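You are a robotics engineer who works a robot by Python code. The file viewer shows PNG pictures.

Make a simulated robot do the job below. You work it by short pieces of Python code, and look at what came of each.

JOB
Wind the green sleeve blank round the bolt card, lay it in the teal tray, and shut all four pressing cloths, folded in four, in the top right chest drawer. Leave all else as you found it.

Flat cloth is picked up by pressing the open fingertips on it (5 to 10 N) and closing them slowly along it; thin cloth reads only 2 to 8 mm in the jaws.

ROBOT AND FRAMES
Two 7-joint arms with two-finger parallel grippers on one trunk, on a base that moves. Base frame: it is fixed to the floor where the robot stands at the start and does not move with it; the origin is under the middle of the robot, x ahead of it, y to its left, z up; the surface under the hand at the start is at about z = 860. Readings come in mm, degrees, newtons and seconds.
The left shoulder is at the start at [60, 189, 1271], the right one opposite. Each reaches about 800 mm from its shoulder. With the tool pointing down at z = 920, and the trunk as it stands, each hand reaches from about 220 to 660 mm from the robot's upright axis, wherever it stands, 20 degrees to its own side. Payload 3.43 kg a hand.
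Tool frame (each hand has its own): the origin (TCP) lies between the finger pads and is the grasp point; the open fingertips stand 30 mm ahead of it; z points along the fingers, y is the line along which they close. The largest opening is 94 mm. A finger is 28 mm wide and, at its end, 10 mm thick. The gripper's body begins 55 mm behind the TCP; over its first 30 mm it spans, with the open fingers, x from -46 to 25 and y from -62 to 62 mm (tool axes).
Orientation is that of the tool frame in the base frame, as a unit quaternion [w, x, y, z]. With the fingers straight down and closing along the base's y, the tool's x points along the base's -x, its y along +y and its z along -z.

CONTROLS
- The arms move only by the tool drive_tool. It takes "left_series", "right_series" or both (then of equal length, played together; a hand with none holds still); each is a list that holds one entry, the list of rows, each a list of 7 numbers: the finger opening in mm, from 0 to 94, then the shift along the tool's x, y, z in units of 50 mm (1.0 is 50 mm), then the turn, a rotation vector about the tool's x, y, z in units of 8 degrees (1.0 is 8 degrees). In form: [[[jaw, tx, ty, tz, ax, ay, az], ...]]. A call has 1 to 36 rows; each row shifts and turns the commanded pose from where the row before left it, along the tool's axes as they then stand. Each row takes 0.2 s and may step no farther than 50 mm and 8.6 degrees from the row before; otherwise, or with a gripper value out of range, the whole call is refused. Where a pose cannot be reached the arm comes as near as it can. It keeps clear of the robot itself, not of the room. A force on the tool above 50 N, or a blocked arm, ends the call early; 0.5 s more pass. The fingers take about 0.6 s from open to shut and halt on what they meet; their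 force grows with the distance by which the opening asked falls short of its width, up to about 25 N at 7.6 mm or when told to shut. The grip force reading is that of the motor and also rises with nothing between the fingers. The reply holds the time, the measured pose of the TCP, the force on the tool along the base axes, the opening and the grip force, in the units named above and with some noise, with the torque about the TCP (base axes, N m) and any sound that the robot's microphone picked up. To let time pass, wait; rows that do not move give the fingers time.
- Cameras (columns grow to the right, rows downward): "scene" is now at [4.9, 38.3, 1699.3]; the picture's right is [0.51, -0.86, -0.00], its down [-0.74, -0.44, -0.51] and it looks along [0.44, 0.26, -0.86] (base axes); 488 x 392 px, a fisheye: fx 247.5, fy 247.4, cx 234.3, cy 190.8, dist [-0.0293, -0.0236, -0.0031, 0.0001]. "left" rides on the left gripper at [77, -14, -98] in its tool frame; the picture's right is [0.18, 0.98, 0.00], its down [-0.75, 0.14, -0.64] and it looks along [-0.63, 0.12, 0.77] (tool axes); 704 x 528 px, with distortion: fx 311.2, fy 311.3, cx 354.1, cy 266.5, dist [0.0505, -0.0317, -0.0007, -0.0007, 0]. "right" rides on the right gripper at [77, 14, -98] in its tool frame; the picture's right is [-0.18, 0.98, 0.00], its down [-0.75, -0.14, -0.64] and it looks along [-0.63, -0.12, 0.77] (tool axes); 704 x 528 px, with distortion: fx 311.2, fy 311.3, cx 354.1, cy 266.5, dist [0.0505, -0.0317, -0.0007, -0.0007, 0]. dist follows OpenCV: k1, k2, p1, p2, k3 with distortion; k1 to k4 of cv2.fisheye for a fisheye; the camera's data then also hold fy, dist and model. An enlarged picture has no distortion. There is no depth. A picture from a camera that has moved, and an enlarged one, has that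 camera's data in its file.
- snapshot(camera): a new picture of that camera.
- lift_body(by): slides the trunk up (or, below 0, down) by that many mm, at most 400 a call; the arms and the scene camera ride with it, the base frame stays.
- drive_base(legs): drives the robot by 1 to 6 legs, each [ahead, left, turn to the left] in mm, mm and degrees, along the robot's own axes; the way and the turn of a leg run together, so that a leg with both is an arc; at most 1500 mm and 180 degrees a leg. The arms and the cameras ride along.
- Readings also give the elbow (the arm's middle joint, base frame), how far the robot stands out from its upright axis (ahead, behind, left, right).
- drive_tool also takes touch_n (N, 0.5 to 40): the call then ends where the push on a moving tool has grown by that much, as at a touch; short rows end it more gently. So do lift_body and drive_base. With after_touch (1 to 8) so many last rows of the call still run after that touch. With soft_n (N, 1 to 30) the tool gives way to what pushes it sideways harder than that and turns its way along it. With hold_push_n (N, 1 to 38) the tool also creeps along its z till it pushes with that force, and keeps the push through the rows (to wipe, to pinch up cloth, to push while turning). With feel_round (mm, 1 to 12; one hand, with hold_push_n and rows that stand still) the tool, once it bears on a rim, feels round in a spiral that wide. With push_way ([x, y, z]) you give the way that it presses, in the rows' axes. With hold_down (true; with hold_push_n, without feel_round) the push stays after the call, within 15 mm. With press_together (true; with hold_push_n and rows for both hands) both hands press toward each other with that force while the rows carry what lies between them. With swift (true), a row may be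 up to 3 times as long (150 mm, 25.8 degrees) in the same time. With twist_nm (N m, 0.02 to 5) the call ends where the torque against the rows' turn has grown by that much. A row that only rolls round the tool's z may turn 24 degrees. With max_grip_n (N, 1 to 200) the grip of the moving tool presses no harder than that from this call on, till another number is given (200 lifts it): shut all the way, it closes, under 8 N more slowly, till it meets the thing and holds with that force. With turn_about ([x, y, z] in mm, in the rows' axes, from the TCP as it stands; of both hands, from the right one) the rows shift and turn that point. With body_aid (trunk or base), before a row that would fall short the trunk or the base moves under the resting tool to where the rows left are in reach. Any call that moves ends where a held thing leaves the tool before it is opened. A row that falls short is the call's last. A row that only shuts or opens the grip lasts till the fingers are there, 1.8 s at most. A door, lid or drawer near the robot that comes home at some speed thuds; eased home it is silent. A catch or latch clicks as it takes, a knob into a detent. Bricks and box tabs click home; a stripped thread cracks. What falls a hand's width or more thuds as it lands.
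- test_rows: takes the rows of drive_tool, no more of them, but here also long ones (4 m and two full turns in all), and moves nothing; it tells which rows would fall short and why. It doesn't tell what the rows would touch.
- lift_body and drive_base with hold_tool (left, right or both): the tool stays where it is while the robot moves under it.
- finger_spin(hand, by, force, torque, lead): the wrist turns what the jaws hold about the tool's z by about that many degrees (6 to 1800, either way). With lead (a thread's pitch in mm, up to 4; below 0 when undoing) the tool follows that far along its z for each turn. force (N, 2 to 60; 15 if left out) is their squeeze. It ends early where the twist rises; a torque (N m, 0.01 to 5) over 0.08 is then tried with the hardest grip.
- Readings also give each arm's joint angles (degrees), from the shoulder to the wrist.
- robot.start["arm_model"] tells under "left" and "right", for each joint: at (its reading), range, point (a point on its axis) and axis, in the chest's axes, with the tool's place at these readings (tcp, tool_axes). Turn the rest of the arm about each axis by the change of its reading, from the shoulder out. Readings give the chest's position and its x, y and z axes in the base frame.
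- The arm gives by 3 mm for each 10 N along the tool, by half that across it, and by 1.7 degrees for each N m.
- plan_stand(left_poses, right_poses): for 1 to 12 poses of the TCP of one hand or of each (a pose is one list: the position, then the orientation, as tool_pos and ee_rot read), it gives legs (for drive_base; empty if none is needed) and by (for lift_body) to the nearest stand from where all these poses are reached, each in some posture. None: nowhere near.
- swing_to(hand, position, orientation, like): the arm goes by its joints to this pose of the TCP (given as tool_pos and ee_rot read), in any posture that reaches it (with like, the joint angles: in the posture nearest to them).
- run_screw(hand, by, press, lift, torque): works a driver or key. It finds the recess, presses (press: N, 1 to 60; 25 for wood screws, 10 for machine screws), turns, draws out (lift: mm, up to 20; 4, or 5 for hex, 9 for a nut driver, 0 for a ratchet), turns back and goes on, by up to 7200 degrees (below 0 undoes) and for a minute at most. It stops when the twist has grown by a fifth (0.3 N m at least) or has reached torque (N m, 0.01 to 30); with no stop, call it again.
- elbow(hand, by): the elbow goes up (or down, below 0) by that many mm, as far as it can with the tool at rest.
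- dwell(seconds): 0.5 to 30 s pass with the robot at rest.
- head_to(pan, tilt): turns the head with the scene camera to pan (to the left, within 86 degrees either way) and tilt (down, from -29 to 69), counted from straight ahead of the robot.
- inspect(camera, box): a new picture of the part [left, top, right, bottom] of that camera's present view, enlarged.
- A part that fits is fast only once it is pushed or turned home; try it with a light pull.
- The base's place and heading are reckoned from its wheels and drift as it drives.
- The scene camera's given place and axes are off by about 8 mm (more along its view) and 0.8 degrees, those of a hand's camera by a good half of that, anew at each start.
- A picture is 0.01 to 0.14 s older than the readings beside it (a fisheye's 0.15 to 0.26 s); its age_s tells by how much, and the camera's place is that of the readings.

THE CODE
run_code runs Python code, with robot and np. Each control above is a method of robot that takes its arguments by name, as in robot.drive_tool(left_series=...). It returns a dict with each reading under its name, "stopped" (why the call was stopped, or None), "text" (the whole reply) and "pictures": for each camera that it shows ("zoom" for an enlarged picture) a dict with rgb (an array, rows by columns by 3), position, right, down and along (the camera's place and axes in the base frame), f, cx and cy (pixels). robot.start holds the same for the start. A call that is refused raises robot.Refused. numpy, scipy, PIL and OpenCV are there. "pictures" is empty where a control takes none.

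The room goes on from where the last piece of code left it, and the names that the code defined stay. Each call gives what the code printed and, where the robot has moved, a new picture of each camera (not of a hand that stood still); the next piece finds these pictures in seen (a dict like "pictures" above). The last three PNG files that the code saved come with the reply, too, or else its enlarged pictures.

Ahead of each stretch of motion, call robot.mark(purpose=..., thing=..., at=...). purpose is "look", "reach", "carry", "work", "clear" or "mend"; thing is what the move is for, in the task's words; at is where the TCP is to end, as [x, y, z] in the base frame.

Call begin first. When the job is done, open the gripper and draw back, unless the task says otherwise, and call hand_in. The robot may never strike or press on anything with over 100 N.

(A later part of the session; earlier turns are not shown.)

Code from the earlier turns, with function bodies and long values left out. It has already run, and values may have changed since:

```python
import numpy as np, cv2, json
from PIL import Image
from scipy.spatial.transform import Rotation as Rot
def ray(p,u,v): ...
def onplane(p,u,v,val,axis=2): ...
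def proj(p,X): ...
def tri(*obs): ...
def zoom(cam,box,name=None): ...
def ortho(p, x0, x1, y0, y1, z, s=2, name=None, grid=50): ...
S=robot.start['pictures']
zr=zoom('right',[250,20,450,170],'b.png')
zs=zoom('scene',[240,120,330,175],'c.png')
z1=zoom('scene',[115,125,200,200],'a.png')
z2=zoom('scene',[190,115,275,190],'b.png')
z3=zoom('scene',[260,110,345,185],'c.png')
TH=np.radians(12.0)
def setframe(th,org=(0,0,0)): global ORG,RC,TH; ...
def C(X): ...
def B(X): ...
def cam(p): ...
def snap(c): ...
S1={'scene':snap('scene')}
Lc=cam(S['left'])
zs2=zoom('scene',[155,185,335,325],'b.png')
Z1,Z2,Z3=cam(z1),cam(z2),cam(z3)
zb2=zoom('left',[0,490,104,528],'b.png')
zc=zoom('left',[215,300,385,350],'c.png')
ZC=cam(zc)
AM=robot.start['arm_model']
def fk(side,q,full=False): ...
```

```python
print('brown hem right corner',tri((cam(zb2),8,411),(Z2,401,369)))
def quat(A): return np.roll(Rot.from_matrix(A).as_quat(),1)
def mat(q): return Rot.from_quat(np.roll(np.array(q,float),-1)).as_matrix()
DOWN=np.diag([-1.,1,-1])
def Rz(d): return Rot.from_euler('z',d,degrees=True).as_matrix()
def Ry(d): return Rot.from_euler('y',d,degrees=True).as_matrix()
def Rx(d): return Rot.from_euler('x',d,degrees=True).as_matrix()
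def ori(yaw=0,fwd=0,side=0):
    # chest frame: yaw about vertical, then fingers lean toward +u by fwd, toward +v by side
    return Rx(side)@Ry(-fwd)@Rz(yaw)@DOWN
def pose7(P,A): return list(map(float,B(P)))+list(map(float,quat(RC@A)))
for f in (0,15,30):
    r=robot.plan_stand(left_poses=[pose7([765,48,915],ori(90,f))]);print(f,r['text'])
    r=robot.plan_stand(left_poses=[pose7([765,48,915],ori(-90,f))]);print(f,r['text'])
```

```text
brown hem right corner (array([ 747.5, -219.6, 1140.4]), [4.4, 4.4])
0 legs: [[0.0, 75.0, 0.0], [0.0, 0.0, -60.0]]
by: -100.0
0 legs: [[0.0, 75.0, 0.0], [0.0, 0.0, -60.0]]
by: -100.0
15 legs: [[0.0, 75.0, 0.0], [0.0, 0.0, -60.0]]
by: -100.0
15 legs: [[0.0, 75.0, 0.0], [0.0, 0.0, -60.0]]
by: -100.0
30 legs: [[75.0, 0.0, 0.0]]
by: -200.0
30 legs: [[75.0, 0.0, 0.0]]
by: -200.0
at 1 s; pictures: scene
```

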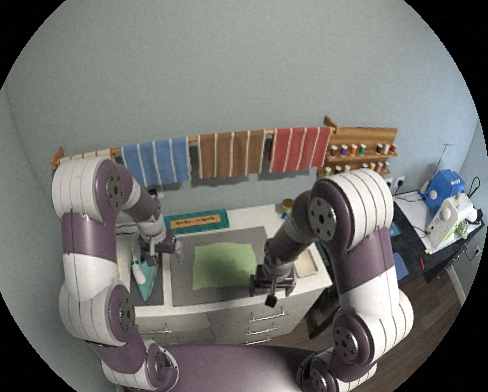

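```python
from scipy.spatial.transform import Slerp
ST=dict(robot.start)
def upd(r):
    for k,v in r.items():
        if k not in('pictures',): ST[k]=v
    return r
def cur(h): return C(ST[h+'_tool_pos']),RC.T@mat(ST[h+'_ee_rot'])
JAW={'left':94.,'right':94.}
def rows_from(P0,A0,poses):
    rows=[];P=np.array(P0,float);A=A0
    for (Q,Bm,j) in poses:
        Q=np.array(Q,float)
        t=A.T@(Q-P)/50;a=np.degrees(Rot.from_matrix(A.T@Bm).as_rotvec())/8
        rows.append([float(j)]+[float(x) for x in t]+[float(x) for x in a]);P=Q;A=Bm
    return rows
def shiftpose(P,A,stand):
    # pose as the robot, standing as now, must take to mimic a stand (u,v,heading in chest frame,chest z)
    u,v,hd,zc=stand
    rx,ry,rh=ST['robot x, y, heading'];b=C([rx,ry,0]);h0=rh-np.degrees(TH)
    M=Rz(h0-hd)
    Q=M@(np.array(P,float)-[u,v,0])+[b[0],b[1],0];Q[2]+=ST['chest position'][2]-zc
    return Q,M@A
def test(L=None,R=None,stand=None):
    kw={}
    for h,W in(('left',L),('right',R)):
        if W is None: continue
        W=[(w[0],w[1],w[2] if len(w)>2 else 40) for w in W]
        if stand is not None: W=[shiftpose(p,a,stand)+(j,) for p,a,j in W]
        kw[h+'_series']=[rows_from(*cur(h),W)]
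    try: return robot.test_rows(**kw)['text']
    except robot.Refused as e: return 'REF '+str(e)
for stand in [(60,-45,0,1271),(60,-45,0,1340),(60,-150,0,1300),(60,-150,20,1300)]:
    L=[([455,200,1100],ori(-6)),([470,70,1000],ori(-6)),([470,70,913],ori(-6)),([455,-140,913],ori(-6))]
    R=[([450,-200,1100],ori(90)),([610,55,1000],ori(174)),([610,55,913],ori(174)),([595,-155,913],ori(174))]
    print(stand,test(L,R,stand))
```

```text
(60, -45, 0, 1271) right hand would fall short: row 2, 3 (row 2: joint 6 at its end (1 is at the shoulder); short by 16.0 mm and 4.0 degrees; another posture of the arm reaches the last pose; with body_aid the robot looks for a place from which the rows are in reach)
(60, -45, 0, 1340) right hand would fall short: row 2, 3 (row 2: joint 6 at its end (1 is at the shoulder); short by 8.0 mm and 2.0 degrees; another posture of the arm reaches the last pose; with body_aid the robot looks for a place from which the rows are in reach)
(60, -150, 0, 1300) right hand would fall short: row 2, 3, 4 (row 2: joint 6 at its end (1 is at the shoulder); short by 81.0 mm and 22.0 degrees; another posture of the arm reaches the last pose; with body_aid the robot looks for a place from which the rows are in reach)
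(60, -150, 20, 1300) right hand would fall short: row 3 (row 3: joint 6 at its end (1 is at the shoulder); short by 22.0 mm and 0.0 degrees; another posture of the arm reaches the last pose; with body_aid the robot looks for a place from which the rows are in reach)
at 1 s; pictures: scene
```

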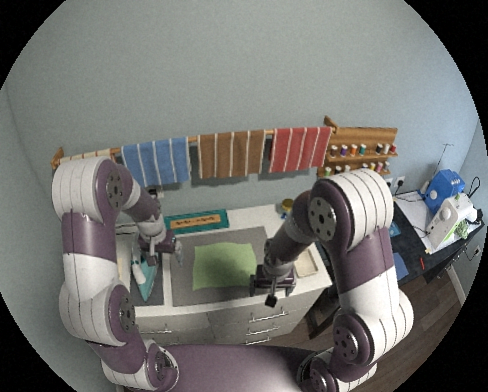

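```python
def interp(P0,A0,j0,W,step=35.,ang=7.5,ease=True):
    # W: list of (P,A,jaw[,n]); returns dense poses
    out=[];P=np.array(P0,float);A=A0;j=j0
    for w in W:
        Q=np.array(w[0],float);Bm=w[1];k=w[2]
        rv=Rot.from_matrix(A.T@Bm).as_rotvec()
        n=w[3] if len(w)>3 else max(1,int(np.ceil(np.linalg.norm(Q-P)/step)),int(np.ceil(np.degrees(np.linalg.norm(rv))/ang)))
        for i in range(1,n+1):
            s=i/n;out.append((P+(Q-P)*s,A@Rot.from_rotvec(rv*s).as_matrix(),j+(k-j)*s))
        P,A,j=Q,Bm,k
    return out
def show(r,hs=('left','right')):
    print('t',r.get('clock'),'stopped:',r['stopped'])
    for h in hs:
        P,A=cur(h)
        print(h,'P',P.round(1),'z',A[:,2].round(3),'y',A[:,1].round(3),'w',ST[h+'_width'],'gf',ST[h+'_finger_force'],'F',(np.array(ST[h+'_force'])@RC).round(1),'q',ST[h+'_joint angles'])
    extra=[l for l in r['text'].split('\n') if not l.startswith(('left_','right_','clock','chest axes','head pan','trunk travel'))]
    print(' | '.join(extra))
def run(L=None,R=None,dry=False,quiet=False,**kw):
    # L,R: dense pose lists
    ser={}
    n=max(len(x) for x in (L,R) if x is not None)
    for h,W in(('left',L),('right',R)):
        if W is None: continue
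        W=list(W)+[W[-1]]*(n-len(W))
        ser[h+'_series']=[rows_from(*cur(h),W)]
    if dry:
        t=robot.test_rows(**ser)['text'];print(n,'rows:',t);return t
    r=upd(robot.drive_tool(**ser,**kw))
    for h,W in(('left',L),('right',R)):
        if W is not None: JAW[h]=W[-1][2]
    if not quiet: show(r,[h for h,W in(('left',L),('right',R)) if W is not None])
    return r
def path(h,W,**k): return interp(*cur(h),JAW[h],W,**k)
R=path('right',[([335,-215,1075],ori(135),94)],ang=8.2)
t=run(R=R,dry=True)
if 'short' not in t:
    robot.mark(purpose='look',thing='room between my base and the chest',at=list(B([335,-215,1075])))
    r=run(R=R)
```

```text
18 rows: every row is in reach
t 5.9 stopped: None
right P [ 334.3 -214.5 1074.9] z [-0.005 -0.002 -1.   ] y [-0.708 -0.706  0.005] w 94.0 gf 0.1 F [-0.2  0.1 -0.3] q [-8.9, 17.3, 24.8, 115.5, -0.1, 22.7, -138.0]
right joints allow a turn about the tool's z of: [310.0, -30.0] | robot x, y, heading: [2.5, 0.2, 0.0] | stands out: [460.0, 230.0, 290.0, 260.0] | chest position: [2.0, 0.3, 1271.0]
at 6 s; pictures: scene, right
```

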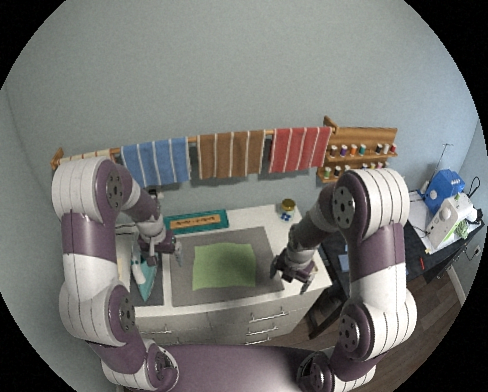

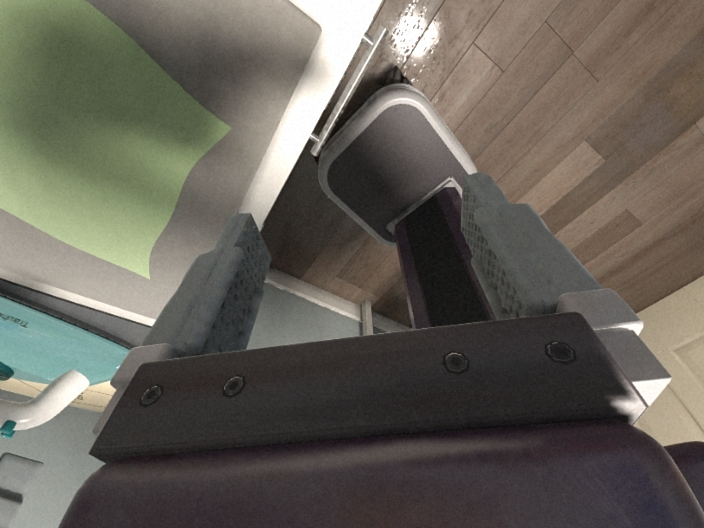

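```python
RB=snap('right')
zb=zoom('right',[290,20,530,330],'a.png')
print(RB['position'],{k:v for k,v in zb.items() if k!='rgb'})
ims=[ortho(RB,-350,450,-400,400,z,0.7,None,100) for z in (200,300)]
Image.fromarray(np.hstack(ims)).save('b.png')
ortho(cam(RB),330,760,-330,300,883,1.6,'c.png')
```

```text
[ 428.7 -193.4 1172.3] {'position': array([ 428.7, -193.4, 1172.3]), 'right': array([-0.6914, -0.7225,  0.006 ]), 'down': array([-0.5498,  0.5315,  0.6444]), 'along': array([-0.4687,  0.4422, -0.7647]), 'f': 536.0, 'cx': 257.2, 'cy': 415.7, 'age_s': 0.044}
at 6 s; pictures: a.png, b.png, c.png
```

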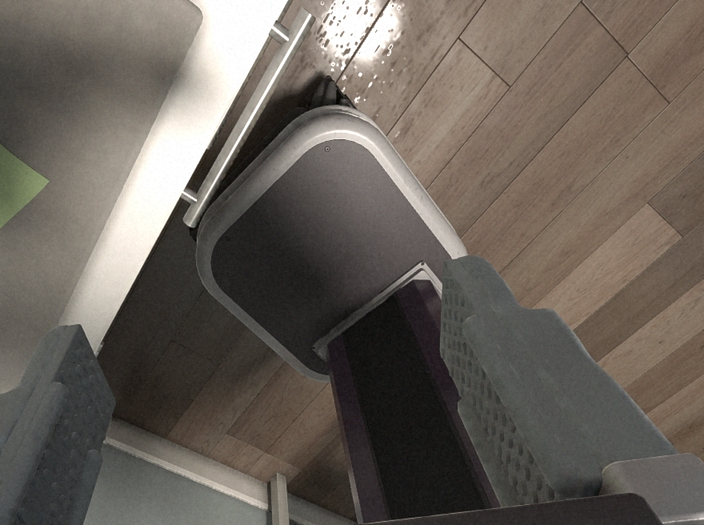

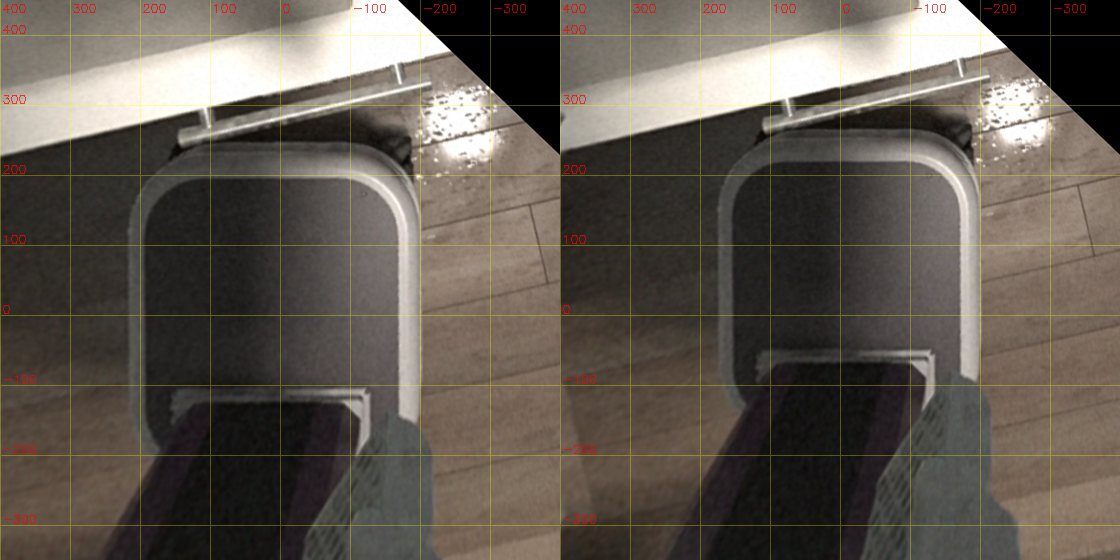

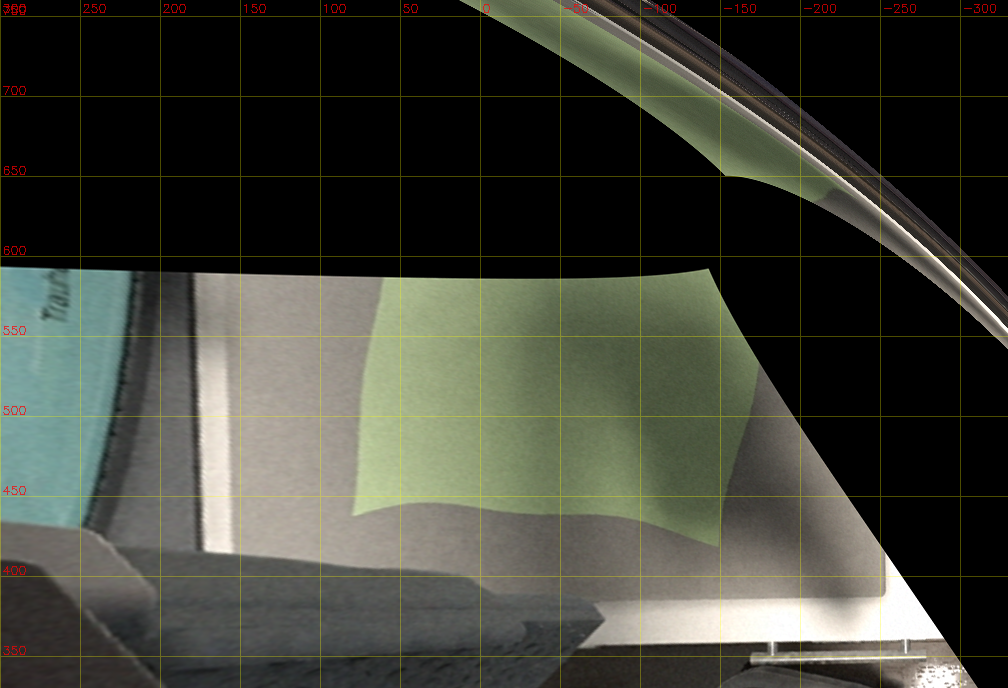

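```python
ZR=cam(zr);ZB=cam(zb)
h1=tri((ZR,84,410),(ZB,308,14));h2=tri((ZR,492,212),(ZB,190,224));print(h1,h2)
print('post feet',tri((ZR,177,478),(ZB,272,27)))
ZS2=cam(zs2)
print('with scene',tri((ZR,84,410),(ZS2,348,378)),tri((ZR,492,212),(ZS2,247,397)))
for v0,pts in((h1[0][1],[(172,268),(220,185)]),(h2[0][1],[(450,124),(428,75)])):
    for q in pts: print(onplane(ZR,*q,v0,1).round())
print('chest bottom right corner',onplane(ZR,103,284,0).round(),onplane(ZR,103,284,60).round(),onplane(ZR,630,14,0).round(),onplane(ZR,630,14,60).round())
print('left wall skirting',onplane(ZB,105,440,0).round(),onplane(ZB,268,503,0).round(),'leg',onplane(ZB,278,475,0).round())
print('scene0 skirting',onplane(cam(S['scene']),122,325,0).round(),onplane(cam(S['scene']),141,268,0).round())
from scipy.optimize import least_squares
def ik(side,P,A,stand,q0=None,margin=3):
    u,v,hd,zc=stand;M=Rz(-hd)
    p=M@(np.array(P,float)-[u,v,zc]);a=M@A
    lo=np.array(AM[side]['range'])[:,0]+margin;hi=np.array(AM[side]['range'])[:,1]-margin
    q0=np.clip(np.array(q0 if q0 is not None else AM[side]['at'],float),lo+1e-3,hi-1e-3)
    def f(q):
        T,Rm=fk(side,q)
        return np.r_[T-p,np.degrees(Rot.from_matrix(Rm@a.T).as_rotvec())*4,0.01*(q-q0)]
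    s=least_squares(f,q0,bounds=(lo,hi),max_nfev=80)
    return s.x,np.linalg.norm(s.fun[:3]),np.linalg.norm(s.fun[3:6])/4
for stand in [(85,-45,-12,1271),(85,-45,-12,1200),(85,-100,0,1220),(70,-60,-20,1220),(80,-100,-12,1220)]:
    for fwd,side in((8,0),(8,-15),(12,0)):
        q,e,ea=ik('left',[762,48,908],ori(90,fwd,side),stand,[0,60,10,60,0,40,90])
        print(stand,fwd,side,q.round(),round(e,1),round(ea,1))
```

```text
(array([ 335.3, -277. ,  724.3]), [1.3, 1.3]) (array([ 331. , -110. ,  726.8]), [1.6, 1.6])
post feet (array([ 358.5, -253.3,  754.1]), [9.1, 9.1])
with scene (array([ 343.8, -289.1,  686.3]), [0.5, 0.5]) (array([ 335.3, -108.7,  709.2]), [0.5, 0.5])
[ 340. -277.  473.]
[ 342. -277.  203.]
[ 331. -110.  514.]
[ 331. -110.  274.]
chest bottom right corner [ 393. -451.    0.] [ 385. -434.   60.] [383.  65.   0.] [376.  55.  60.]
left wall skirting [139. 864.   0.] [-426.  827.    0.] leg [-375.  700.    0.]
scene0 skirting [-343.  759.    0.] [126. 795.   0.]
(85, -45, -12, 1271) 8 0 [ 4. 89.  0. 36. -2. 47. 99.] 0.0 0.0
(85, -45, -12, 1271) 8 -15 [ 9. 88.  2. 37. 20. 45. 80.] 0.0 0.0
(85, -45, -12, 1271) 12 0 [  4.  83.   5.  42.  -3.  37. 100.] 0.0 0.0
(85, -45, -12, 1200) 8 0 [ 4. 75.  4. 45. -2. 47. 99.] 0.0 0.0
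(85, -45, -12, 1200) 8 -15 [ 9. 74.  6. 46. 20. 46. 81.] 0.0 0.0
(85, -45, -12, 1200) 12 0 [  4.  71.   8.  51.  -3.  39. 100.] 0.0 0.0
(85, -100, 0, 1220) 8 0 [ -4.  93. -12.  37.  -1.  52.  94.] 7.3 2.3
(85, -100, 0, 1220) 8 -15 [  1.  93. -12.  38.  19.  52.  80.] 7.6 2.4
(85, -100, 0, 1220) 12 0 [-4. 90. -4. 30. -1. 52. 95.] 0.0 0.0
(70, -60, -20, 1220) 8 0 [15. 74.  7. 48. -1. 43. 96.] 0.0 0.0
(70, -60, -20, 1220) 8 -15 [20. 74.  8. 48. 22. 44. 76.] 0.0 0.0
(70, -60, -20, 1220) 12 0 [15. 70. 10. 53. -2. 35. 97.] 0.0 0.0
(80, -100, -12, 1220) 8 0 [10. 79.  4. 43. -0. 47. 93.] 0.0 0.0
(80, -100, -12, 1220) 8 -15 [15. 80.  4. 42. 20. 49. 75.] 0.0 0.0
(80, -100, -12, 1220) 12 0 [ 9. 74.  7. 49. -1. 38. 93.] 0.0 0.0
at 6 s; pictures: none, as the robot has not moved
```

```python
for stand in [(55,-10,-35,1271),(55,-10,-35,1230),(55,-10,-40,1250),(55,0,-38,1271)]:
    print(stand)
    for h,P,A,q0 in [('left',[767,48,910],ori(-88,3),[30,70,10,50,0,40,-90]),('left',[524,-81,920],ori(-186),[0,40,10,90,0,40,-150]),('left',[605,52,913],ori(-178),[0,40,10,90,0,40,-150]),('left',[590,-160,913],ori(-186),[0,40,10,90,0,40,-150]),('right',[470,70,913],ori(-6),[-60,70,10,50,0,40,30]),('right',[470,70,913],ori(-6,5),[-60,70,10,50,0,40,30]),('right',[470,-60,990],ori(-6),[-60,70,10,50,0,40,30])]:
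        q,e,ea=ik(h,P,A,stand,q0,1);print('  ',h,P,q.round(),round(e,1),round(ea,1))
    L=[([520,50,1100],ori(-100)),([605,52,1000],ori(-178)),([605,52,913],ori(-178)),([597,-50,990],ori(-182)),([590,-160,913],ori(-186))]
    R=[([380,-150,1100],ori(40)),([465,70,1000],ori(-6,4)),([465,70,913],ori(-6,4)),([457,-40,990],ori(-6,2)),([450,-145,913],ori(-6))]
    print(test(L,R,stand))
z4=zoom('scene',[315,110,345,140],'a.png')
z5=zoom('scene',[262,240,322,300],'b.png')
z6=zoom('scene',[135,215,195,275],'c.png')
```

```text
(55, -10, -35, 1271)
   left [767, 48, 910] [ 28.  84.   5.  40.  -0.  48. -81.] 0.0 0.0
   left [524, -81, 920] [   4.   50.   24.   95.    0.   11. -155.] 0.0 0.0
   left [605, 52, 913] [  27.   55.   21.   89.   -0.   16. -169.] 0.0 0.0
   left [590, -160, 913] [  -1.   65.   12.   74.    0.   29. -151.] 0.0 0.0
   right [470, 70, 913] [-64.  82.   6.  42.   0.  50.  35.] 0.0 0.0
   right [470, 70, 913] [-65.  76.  11.  48.  -4.  41.  39.] 0.0 0.0
   right [470, -60, 990] [-51.  56.  16.  67.   0.  41.  22.] 0.0 0.0
every row is in reach
(55, -10, -35, 1230)
   left [767, 48, 910] [ 28.  76.   7.  45.  -0.  49. -81.] 0.0 0.0
   left [524, -81, 920] [   4.   43.   23.  100.    0.   14. -155.] 0.0 0.0
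   left [605, 52, 913] [  27.   48.   20.   93.   -0.   19. -169.] 0.0 0.0
   left [590, -160, 913] [  -1.   59.   12.   78.    0.   31. -151.] 0.0 0.0
   right [470, 70, 913] [-64.  74.   8.  47.   0.  51.  35.] 0.0 0.0
   right [470, 70, 913] [-65.  69.  12.  53.  -4.  42.  39.] 0.0 0.0
   right [470, -60, 990] [-51.  51.  15.  70.   0.  44.  22.] 0.0 0.0
every row is in reach
(55, -10, -40, 1250)
   left [767, 48, 910] [ 35.  75.   9.  48.  -0.  45. -83.] 0.0 0.0
   left [524, -81, 920] [  10.   45.   25.  101.    0.   10. -156.] 0.0 0.0
   left [605, 52, 913] [  33.   52.   17.   96.   -0.   14. -171.] 0.0 0.1
   left [590, -160, 913] [   5.   59.   14.   80.    0.   27. -151.] 0.0 0.0
   right [470, 70, 913] [-68.  83.   3.  41.   0.  54.  34.] 0.0 0.0
   right [470, 70, 913] [-69.  76.   9.  46.  -3.  45.  37.] 0.0 0.0
   right [470, -60, 990] [-55.  56.  14.  65.   0.  45.  21.] 0.0 0.0
every row is in reach
(55, 0, -38, 1271)
   left [767, 48, 910] [ 31.  81.   7.  43.  -1.  46. -81.] 0.0 0.0
   left [524, -81, 920] [   6.   49.   25.   96.    0.   10. -154.] 0.0 0.0
   left [605, 52, 913] [  29.   54.   21.   90.   -0.   15. -169.] 0.0 0.0
   left [590, -160, 913] [   2.   65.   13.   75.    0.   28. -150.] 0.0 0.0
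   right [470, 70, 913] [-66.  83.   6.  41.   0.  51.  34.] 0.0 0.0
   right [470, 70, 913] [-67.  77.  10.  47.  -4.  41.  37.] 0.0 0.0
   right [470, -60, 990] [-52.  57.  15.  66.   0.  42.  20.] 0.0 0.0
every row is in reach
at 6 s; pictures: scene, a.png, b.png, c.png
```

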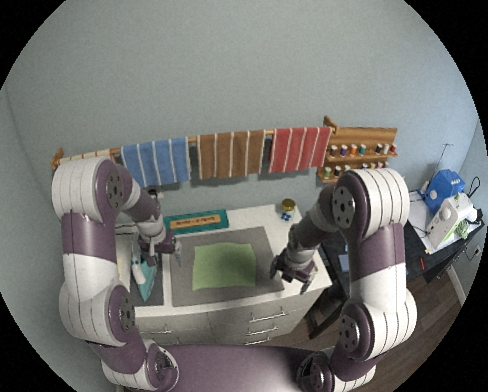

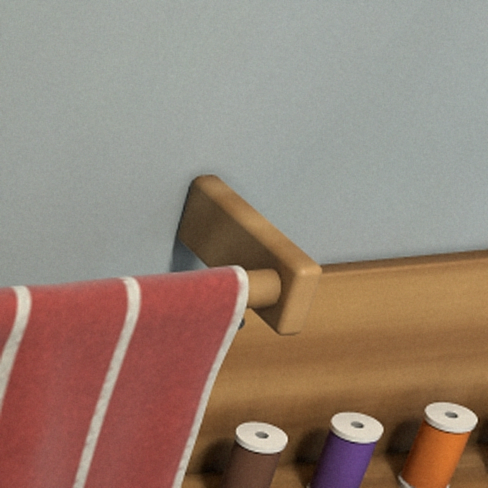

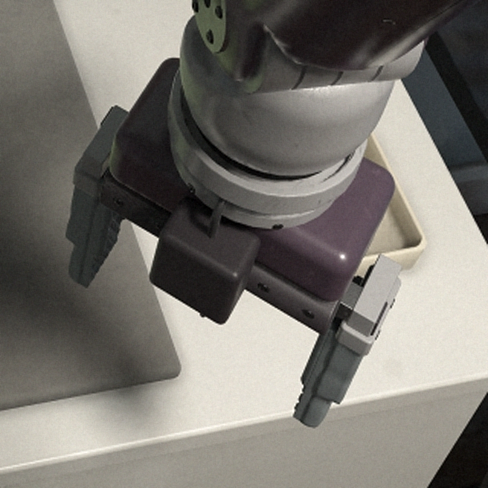

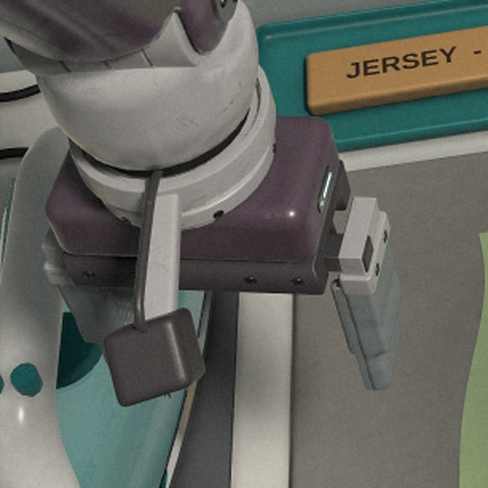

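```python
Z4=cam(z4)
c=onplane(Z4,272,288,758,0);print('rail at bracket',c.round())
for q in [(194,180),(178,235),(298,270),(277,330)]: print(q,onplane(Z4,*q,c[1],1).round())
print('rail dia',np.linalg.norm(onplane(Z4,255,269,758,0)-onplane(Z4,258,308,758,0)), 39/Z4['f']*((c-Z4['position'])@Z4['along']))
def stand_now():
    x,y,h=ST['robot x, y, heading'];b=C([x,y,0]);return (round(b[0],1),round(b[1],1),round(h-np.degrees(TH),1),ST['chest position'][2])
def leg_to(u,v,hd):
    # one arc leg: way and turn run together
    u0,v0,h0,_=stand_now();d=Rz(-h0)@np.array([u-u0,v-v0,0]);return [float(d[0]),float(d[1]),float(hd-h0)]
print(stand_now(),leg_to(52,-10,-35))
```

```text
rail at bracket [ 758. -500. 1320.]
(194, 180) [ 848. -500. 1333.]
(178, 235) [ 849. -500. 1304.]
(298, 270) [ 743. -500. 1336.]
(277, 330) [ 744. -500. 1305.]
rail dia 22.005459886661672 18.40201174401613
(np.float64(2.5), np.float64(-0.3), np.float64(-12.0), 1271.0) [50.43504963725564, 0.8035969683611723, -23.0]
at 6 s; pictures: none, as the robot has not moved
```

```python
robot.mark(purpose='reach',thing='bolt card',at=list(B([767,48,910])))
r=upd(robot.drive_base(legs=[[50,3,-23]]));show(r);print(stand_now())
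r=upd(robot.head_to(pan=30,tilt=50))
```

```text
t 8.0 stopped: None
left P [ 517.9  -65.6 1107.3] z [ 0.005 -0.002 -1.   ] y [0.58  0.815 0.001] w 94.0 gf 0.1 F [-0.2 -0.2  0. ] q [6.7, 19.2, 19.0, 109.7, -0.1, 31.7, -7.0]
right P [ 271.8 -346.5 1075. ] z [-0.007  0.004 -1.   ] y [-0.928 -0.373  0.006] w 94.0 gf 0.1 F [-0.   0.3 -0.1] q [-8.8, 17.2, 24.8, 115.5, -0.1, 22.8, -138.0]
robot x, y, heading: [48.3, -6.2, -23.2] | stands out: [460.0, 260.0, 290.0, 260.0] | chest position: [53.0, -8.3, 1271.0]
(np.float64(46.0), np.float64(-16.1), np.float64(-35.2), 1271.0)
at 9 s; pictures: scene, right, left
```

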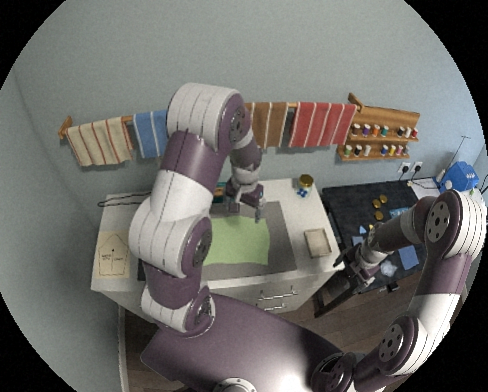

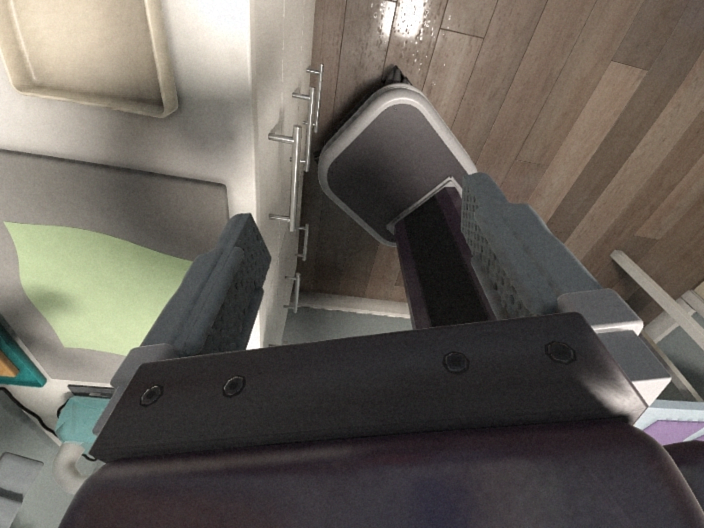

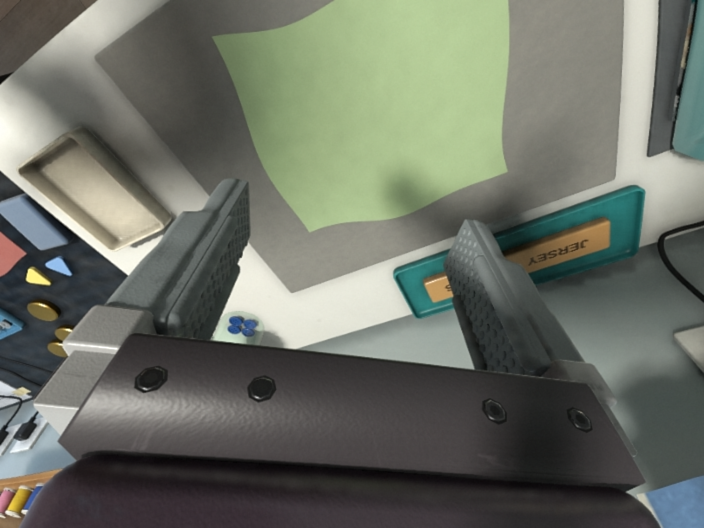

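```python
L2=cam(snap('left'))
zd=cam(zoom('left',[385,170,655,330],'a.png'))
ortho(L2,380,860,-400,260,883,1.5,'b.png')
print('blank NR',tri((Lc,33.5,79.5),(L2,212.5,36.5)))
print('blank FL',tri((Lc,298.5,264.5),(L2,508,172.5)))
print('blank FR',tri((Lc,116.5,255.5),(L2,310,232)))
zcream=cam(zoom('scene',[50,100,170,185],'c.png'))
print({k:v for k,v in zd.items() if k!='rgb'})
```

```text
blank NR (array([ 418.1, -150.4,  876.1]), [0.3, 0.3])
blank FL (array([643.5,  59.1, 878.9]), [1.4, 1.4])
blank FR (array([ 618.6, -172.9,  881.9]), [1.3, 1.3])
{'position': array([ 445.26720561,  -31.56605155, 1205.2       ]), 'right': array([0.4194922 , 0.90771849, 0.        ]), 'down': array([ 0.69270255, -0.32001403,  0.6464    ]), 'along': array([ 0.58675348, -0.27111748, -0.763     ]), 'f': 826.7, 'cx': -81.9, 'cy': 305.6, 'age_s': 0.039}
at 9 s; pictures: a.png, b.png, c.png
```

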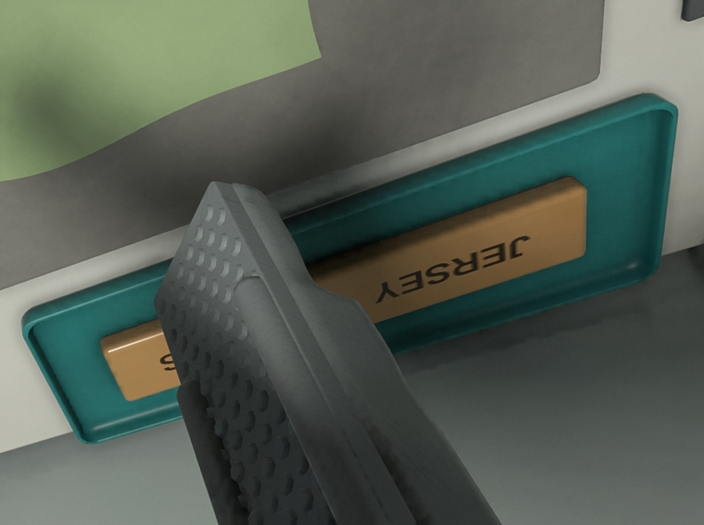

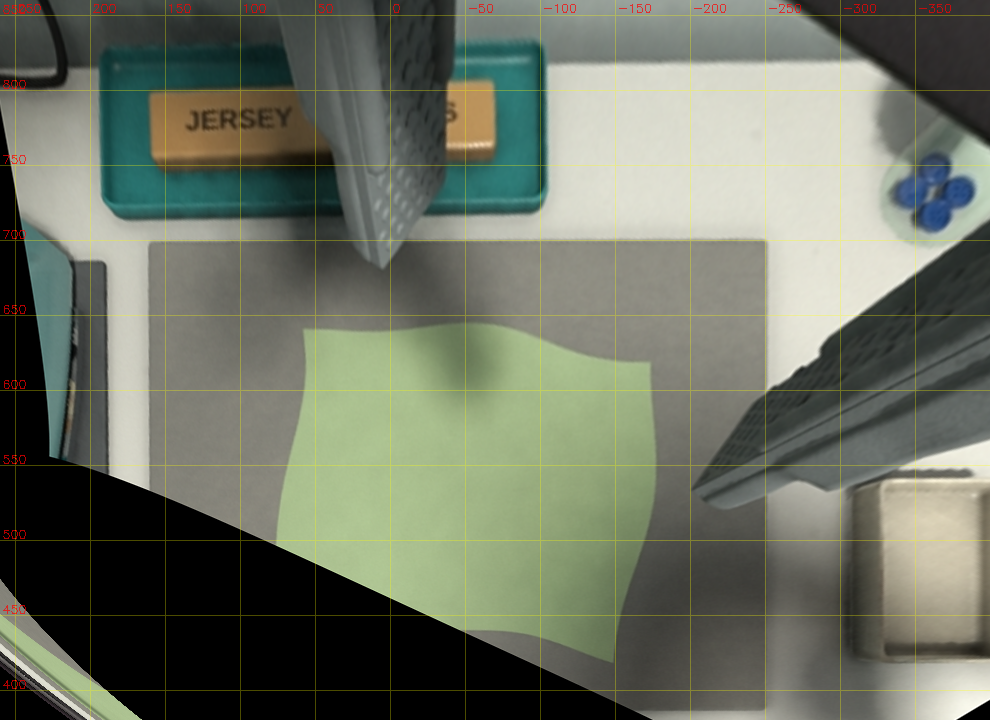

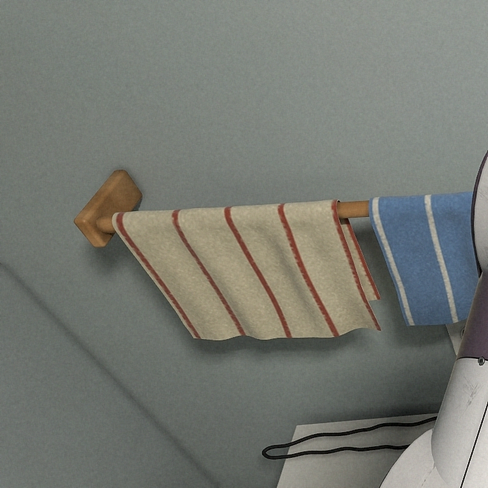

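```python
print(ik('left',[773,44,908],ori(-88.5,3),stand_now(),[30,70,10,50,0,40,-90],1))
L=path('left',[([725,44,970],ori(-88.5,9),68,18)])
R=path('right',[([390,-270,1030],ori(-6),40,18)])
t=run(L,R,dry=True)
print(test([([725,44,970],ori(-88.5,9)),([773,44,930],ori(-88.5,3)),([773,44,908],ori(-88.5,3))]))
if 'short' not in t:
    robot.mark(purpose='reach',thing='bolt card',at=list(B([773,44,908])))
    r=run(L,R)
    L3=cam(snap('left'));ortho(L3,660,880,-120,220,889,3,'a.png',20)
```

```text
(array([ 29.07713658,  93.15408951,  -4.03365938,  33.97506963,
        -0.41988282,  54.        , -82.14659463]), np.float64(0.008834354477591436), np.float64(0.0024423686460388625))
18 rows: every row is in reach
every row is in reach
t 14.0 stopped: None
left P [723.6  44.5 971.2] z [ 0.156  0.003 -0.988] y [0.987 0.029 0.156] w 68.0 gf 0.1 F [ 0.1 -0.   0.2] q [28.1, 58.3, 13.6, 71.2, -2.7, 27.9, -79.2]
right P [ 390.2 -269.4 1030.2] z [ 0.006 -0.003 -1.   ] y [ 0.105  0.994 -0.002] w 40.0 gf 0.0 F [-0.3  0.1 -0.2] q [-26.2, 35.2, 21.9, 94.6, -0.2, 27.9, -2.5]
left joints allow a turn about the tool's z of: [90.0, -250.0] | right joints allow a turn about the tool's z of: [170.0, -170.0] | robot x, y, heading: [48.3, -6.2, -23.2] | stands out: [560.0, 260.0, 510.0, 280.0] | chest position: [53.6, -6.9, 1271.0]
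at 14 s; pictures: scene, right, left, a.png
```

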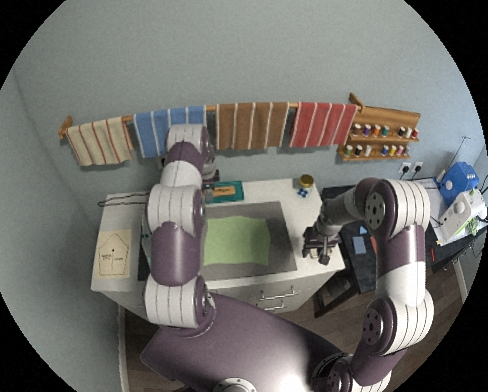

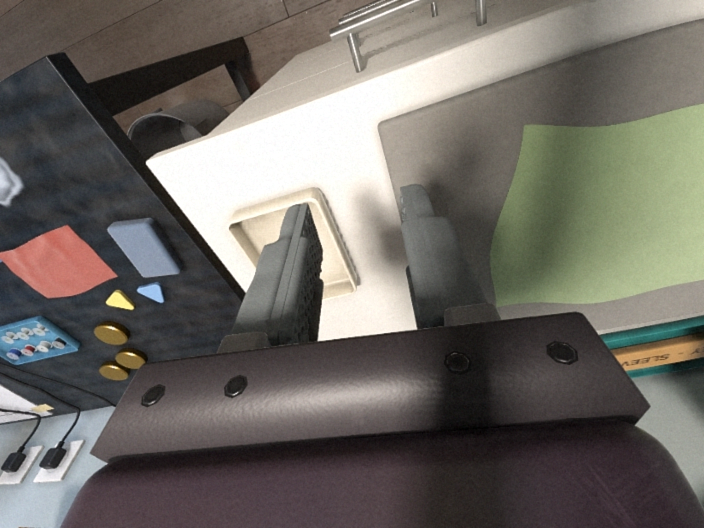

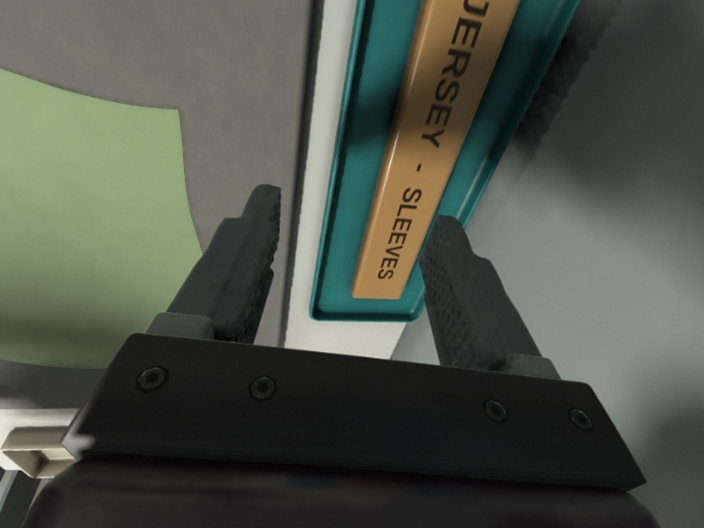

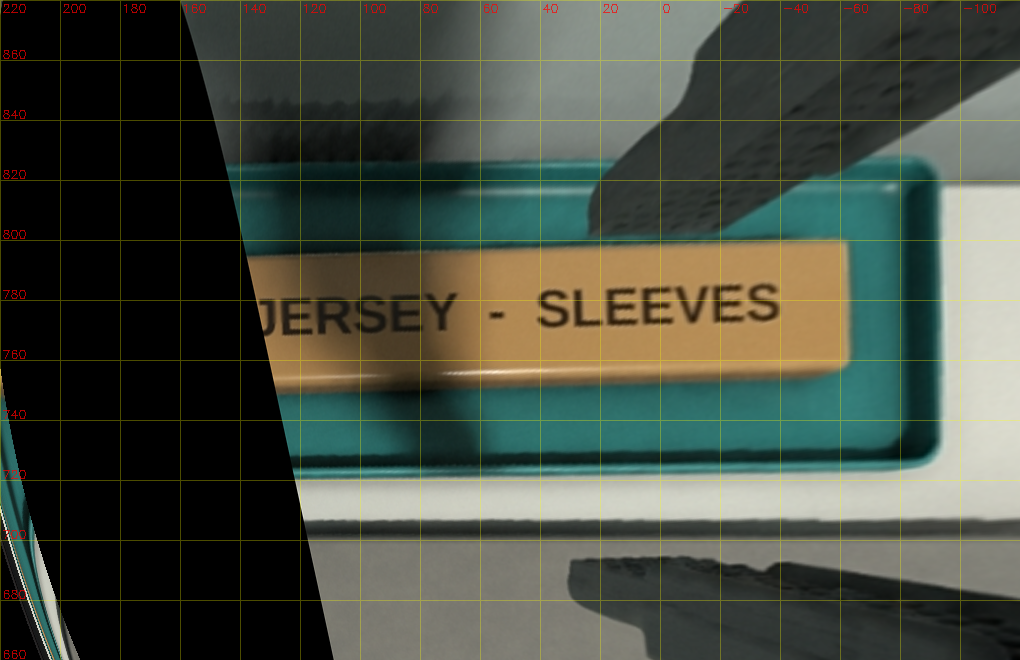

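```python
ze=cam(zoom('left',[300,230,440,335],'a.png'))
print(tri((zd,128,401),(L3,400,300)),tri((zd,105,352),(L3,357,297)))
def overlay(h,p,name,box=None):
    P,A=cur(h);w=ST[h+'_width']/2;im=p['rgb'].copy()
    for s in(-1,1):
        pts=[P+A@np.array([x,s*y,z]) for x,y,z in[(14,w,0),(9,w,30),(-9,w,30),(-14,w,0)]]+[P+A@np.array([9,s*(w+10),30])]
        uv=proj(p,pts)
        for a,b in[(0,1),(1,2),(2,3),(1,4)]: cv2.line(im,tuple(np.int32(uv[a])),tuple(np.int32(uv[b])),(255,0,0),1)
    Image.fromarray(im).save(name)
overlay('left',cam(zoom('left',[200,150,520,330])),'b.png')
overlay('right',cam(zoom('right',[220,150,500,330])),'c.png')
```

```text
(array([804. , -67.5, 885.7]), [0.1, 0.1]) (array([764.7, -68.7, 882.9]), [0.1, 0.1])
at 14 s; pictures: a.png, b.png, c.png
```

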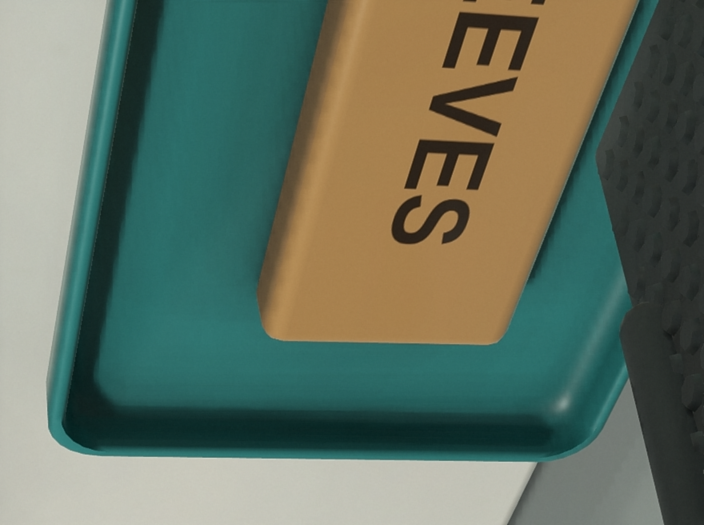

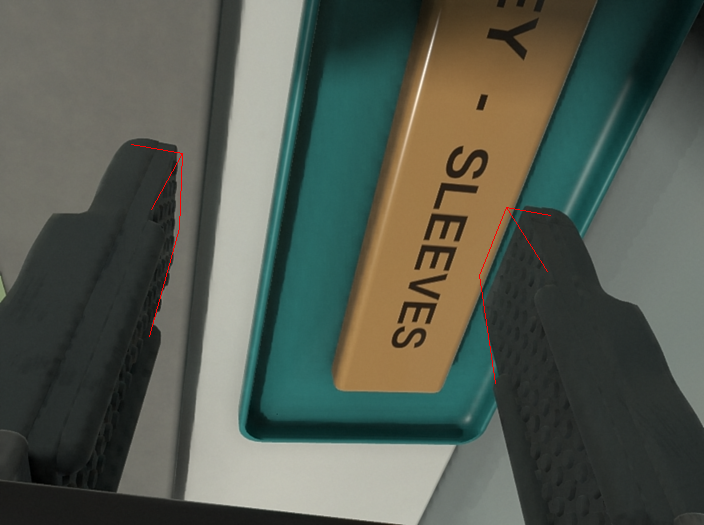

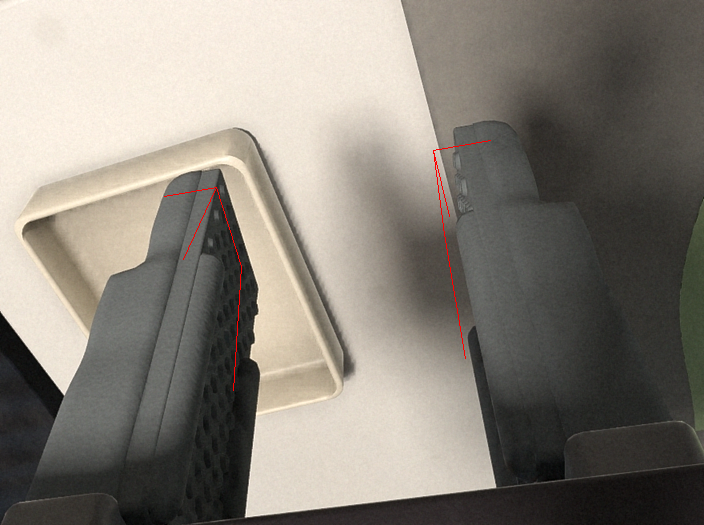

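```python
A=ori(-88.5,3.5)
L=path('left',[([748,46,940],ori(-88.5,7),60,3),([774,47,926],A,57,3),([774,47,926],A,57,1)])
run(L,dry=True)
r=run(L)
zf=cam(zoom('left',[200,100,520,340],'a.png'))
```

```text
7 rows: every row is in reach
t 15.7 stopped: None
left P [774.6  46.9 925.5] z [ 0.065 -0.    -0.998] y [0.998 0.023 0.065] w 57.0 gf 0.1 F [-0.  -0.1  0.1] q [29.3, 83.9, 1.0, 42.2, -0.5, 49.1, -82.6]
left joints allow a turn about the tool's z of: [90.0, -250.0] | robot x, y, heading: [48.3, -6.2, -23.2] | stands out: [600.0, 260.0, 540.0, 280.0] | chest position: [53.9, -6.8, 1271.1]
at 16 s; pictures: scene, left, a.png
```

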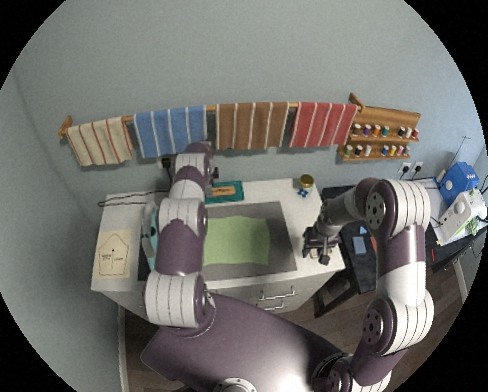

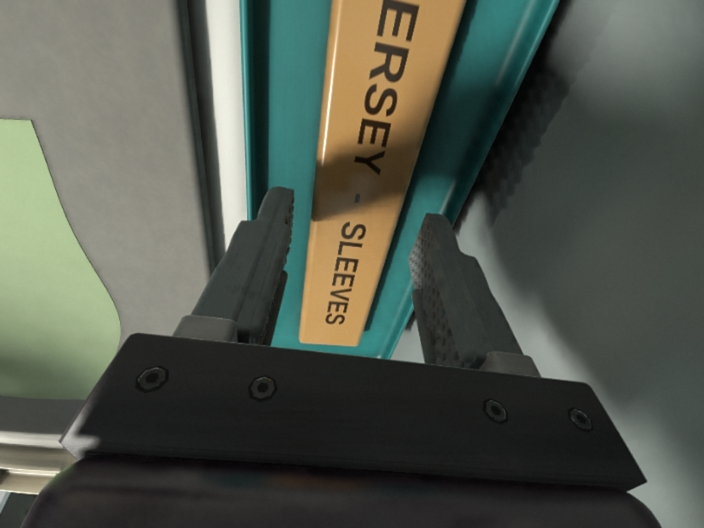

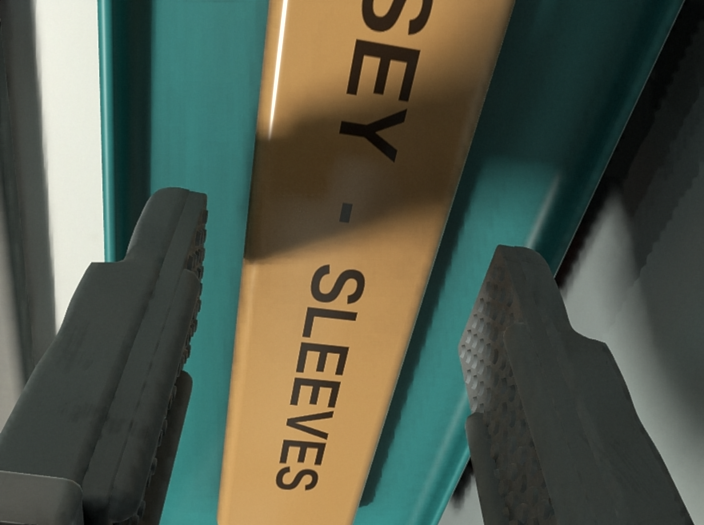

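```python
A=ori(-88.5,3.5)
L=path('left',[([773.5,47,901],A,57,6)])
run(L,dry=True)
r=run(L,touch_n=3)
```

```text
6 rows: every row is in reach
t 17.9 stopped: None
left P [774.2  46.7 901.5] z [ 0.062  0.    -0.998] y [0.998 0.03  0.062] w 57.0 gf 0.1 F [ 0.1 -0.1  0.2] q [29.3, 89.2, -0.3, 37.6, -0.5, 49.8, -82.2]
left joints allow a turn about the tool's z of: [90.0, -250.0] | robot x, y, heading: [48.3, -6.2, -23.2] | stands out: [600.0, 260.0, 540.0, 280.0] | chest position: [54.0, -6.7, 1271.0]
at 18 s; pictures: scene, left
```

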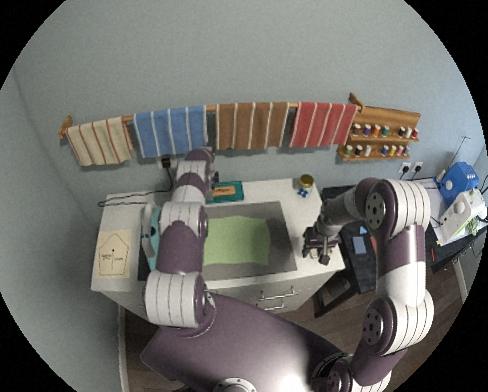

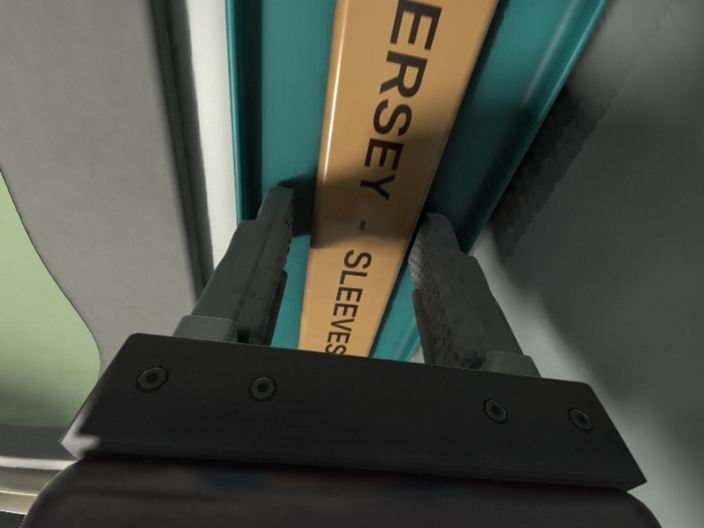

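```python
L=path('left',[([774,47,891],A,57,5)])
r=run(L,touch_n=3)
```

```text
t 19.1 stopped: stopped in row 3 (left hand): the force on the tool changed by as much as was asked; the commanded pose now lies on the row's line, as far along as the tool got
left P [773.4  47.6 899.8] z [ 0.062  0.    -0.998] y [0.998 0.03  0.062] w 57.0 gf 0.0 F [-0.1 -0.2  0.2] q [29.3, 89.3, -0.2, 37.6, -0.5, 49.6, -82.3]
left joints allow a turn about the tool's z of: [90.0, -250.0] | robot x, y, heading: [48.3, -6.2, -23.2] | stands out: [600.0, 260.0, 540.0, 280.0] | chest position: [54.0, -6.7, 1271.0] | stopped in row 3 (left hand): the force on the tool changed by as much as was asked; the commanded pose now lies on the row's line, as far along as the tool got
at 19 s; pictures: scene
```

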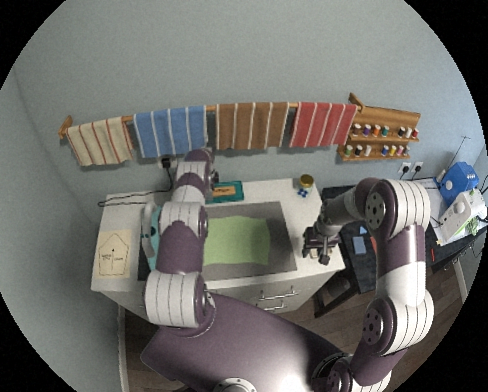

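```python
P,A=cur('left')
r=run([(P+[0,0,0.5],A,0)],max_grip_n=18)
w=ST['left_width']
if 38<w<48:
    robot.mark(purpose='carry',thing='bolt card',at=list(B([527,-84,905])))
    L=path('left',[([770,47,922],ori(-88.5,5),0,2),([735,44,942],ori(-89,7),0,2),([680,30,955],ori(-100,5),0,3)])
    run(L,dry=True)
    r=run(L)
```

```text
t 20.0 stopped: None
left P [773.7  47.1 899.6] z [ 0.057  0.001 -0.998] y [0.998 0.03  0.057] w 44.2 gf 16.4 F [-0.2 -0.1  0.1] q [29.3, 89.7, -0.4, 37.2, -0.5, 50.2, -82.3]
left joints allow a turn about the tool's z of: [90.0, -250.0] | robot x, y, heading: [48.3, -6.2, -23.2] | stands out: [600.0, 260.0, 540.0, 280.0] | chest position: [54.0, -6.7, 1271.0]
7 rows: every row is in reach
t 22.1 stopped: None
left P [678.9  31.1 955.4] z [ 0.091 -0.004 -0.996] y [ 0.979 -0.183  0.091] w 44.2 gf 16.1 F [-0.1 -0.2 -0.2] q [26.2, 54.6, 18.2, 76.8, -1.3, 25.1, -90.5]
left joints allow a turn about the tool's z of: [80.0, -260.0] | robot x, y, heading: [48.3, -6.2, -23.2] | stands out: [540.0, 260.0, 490.0, 280.0] | chest position: [53.3, -7.0, 1271.0]
at 22 s; pictures: scene, left
```

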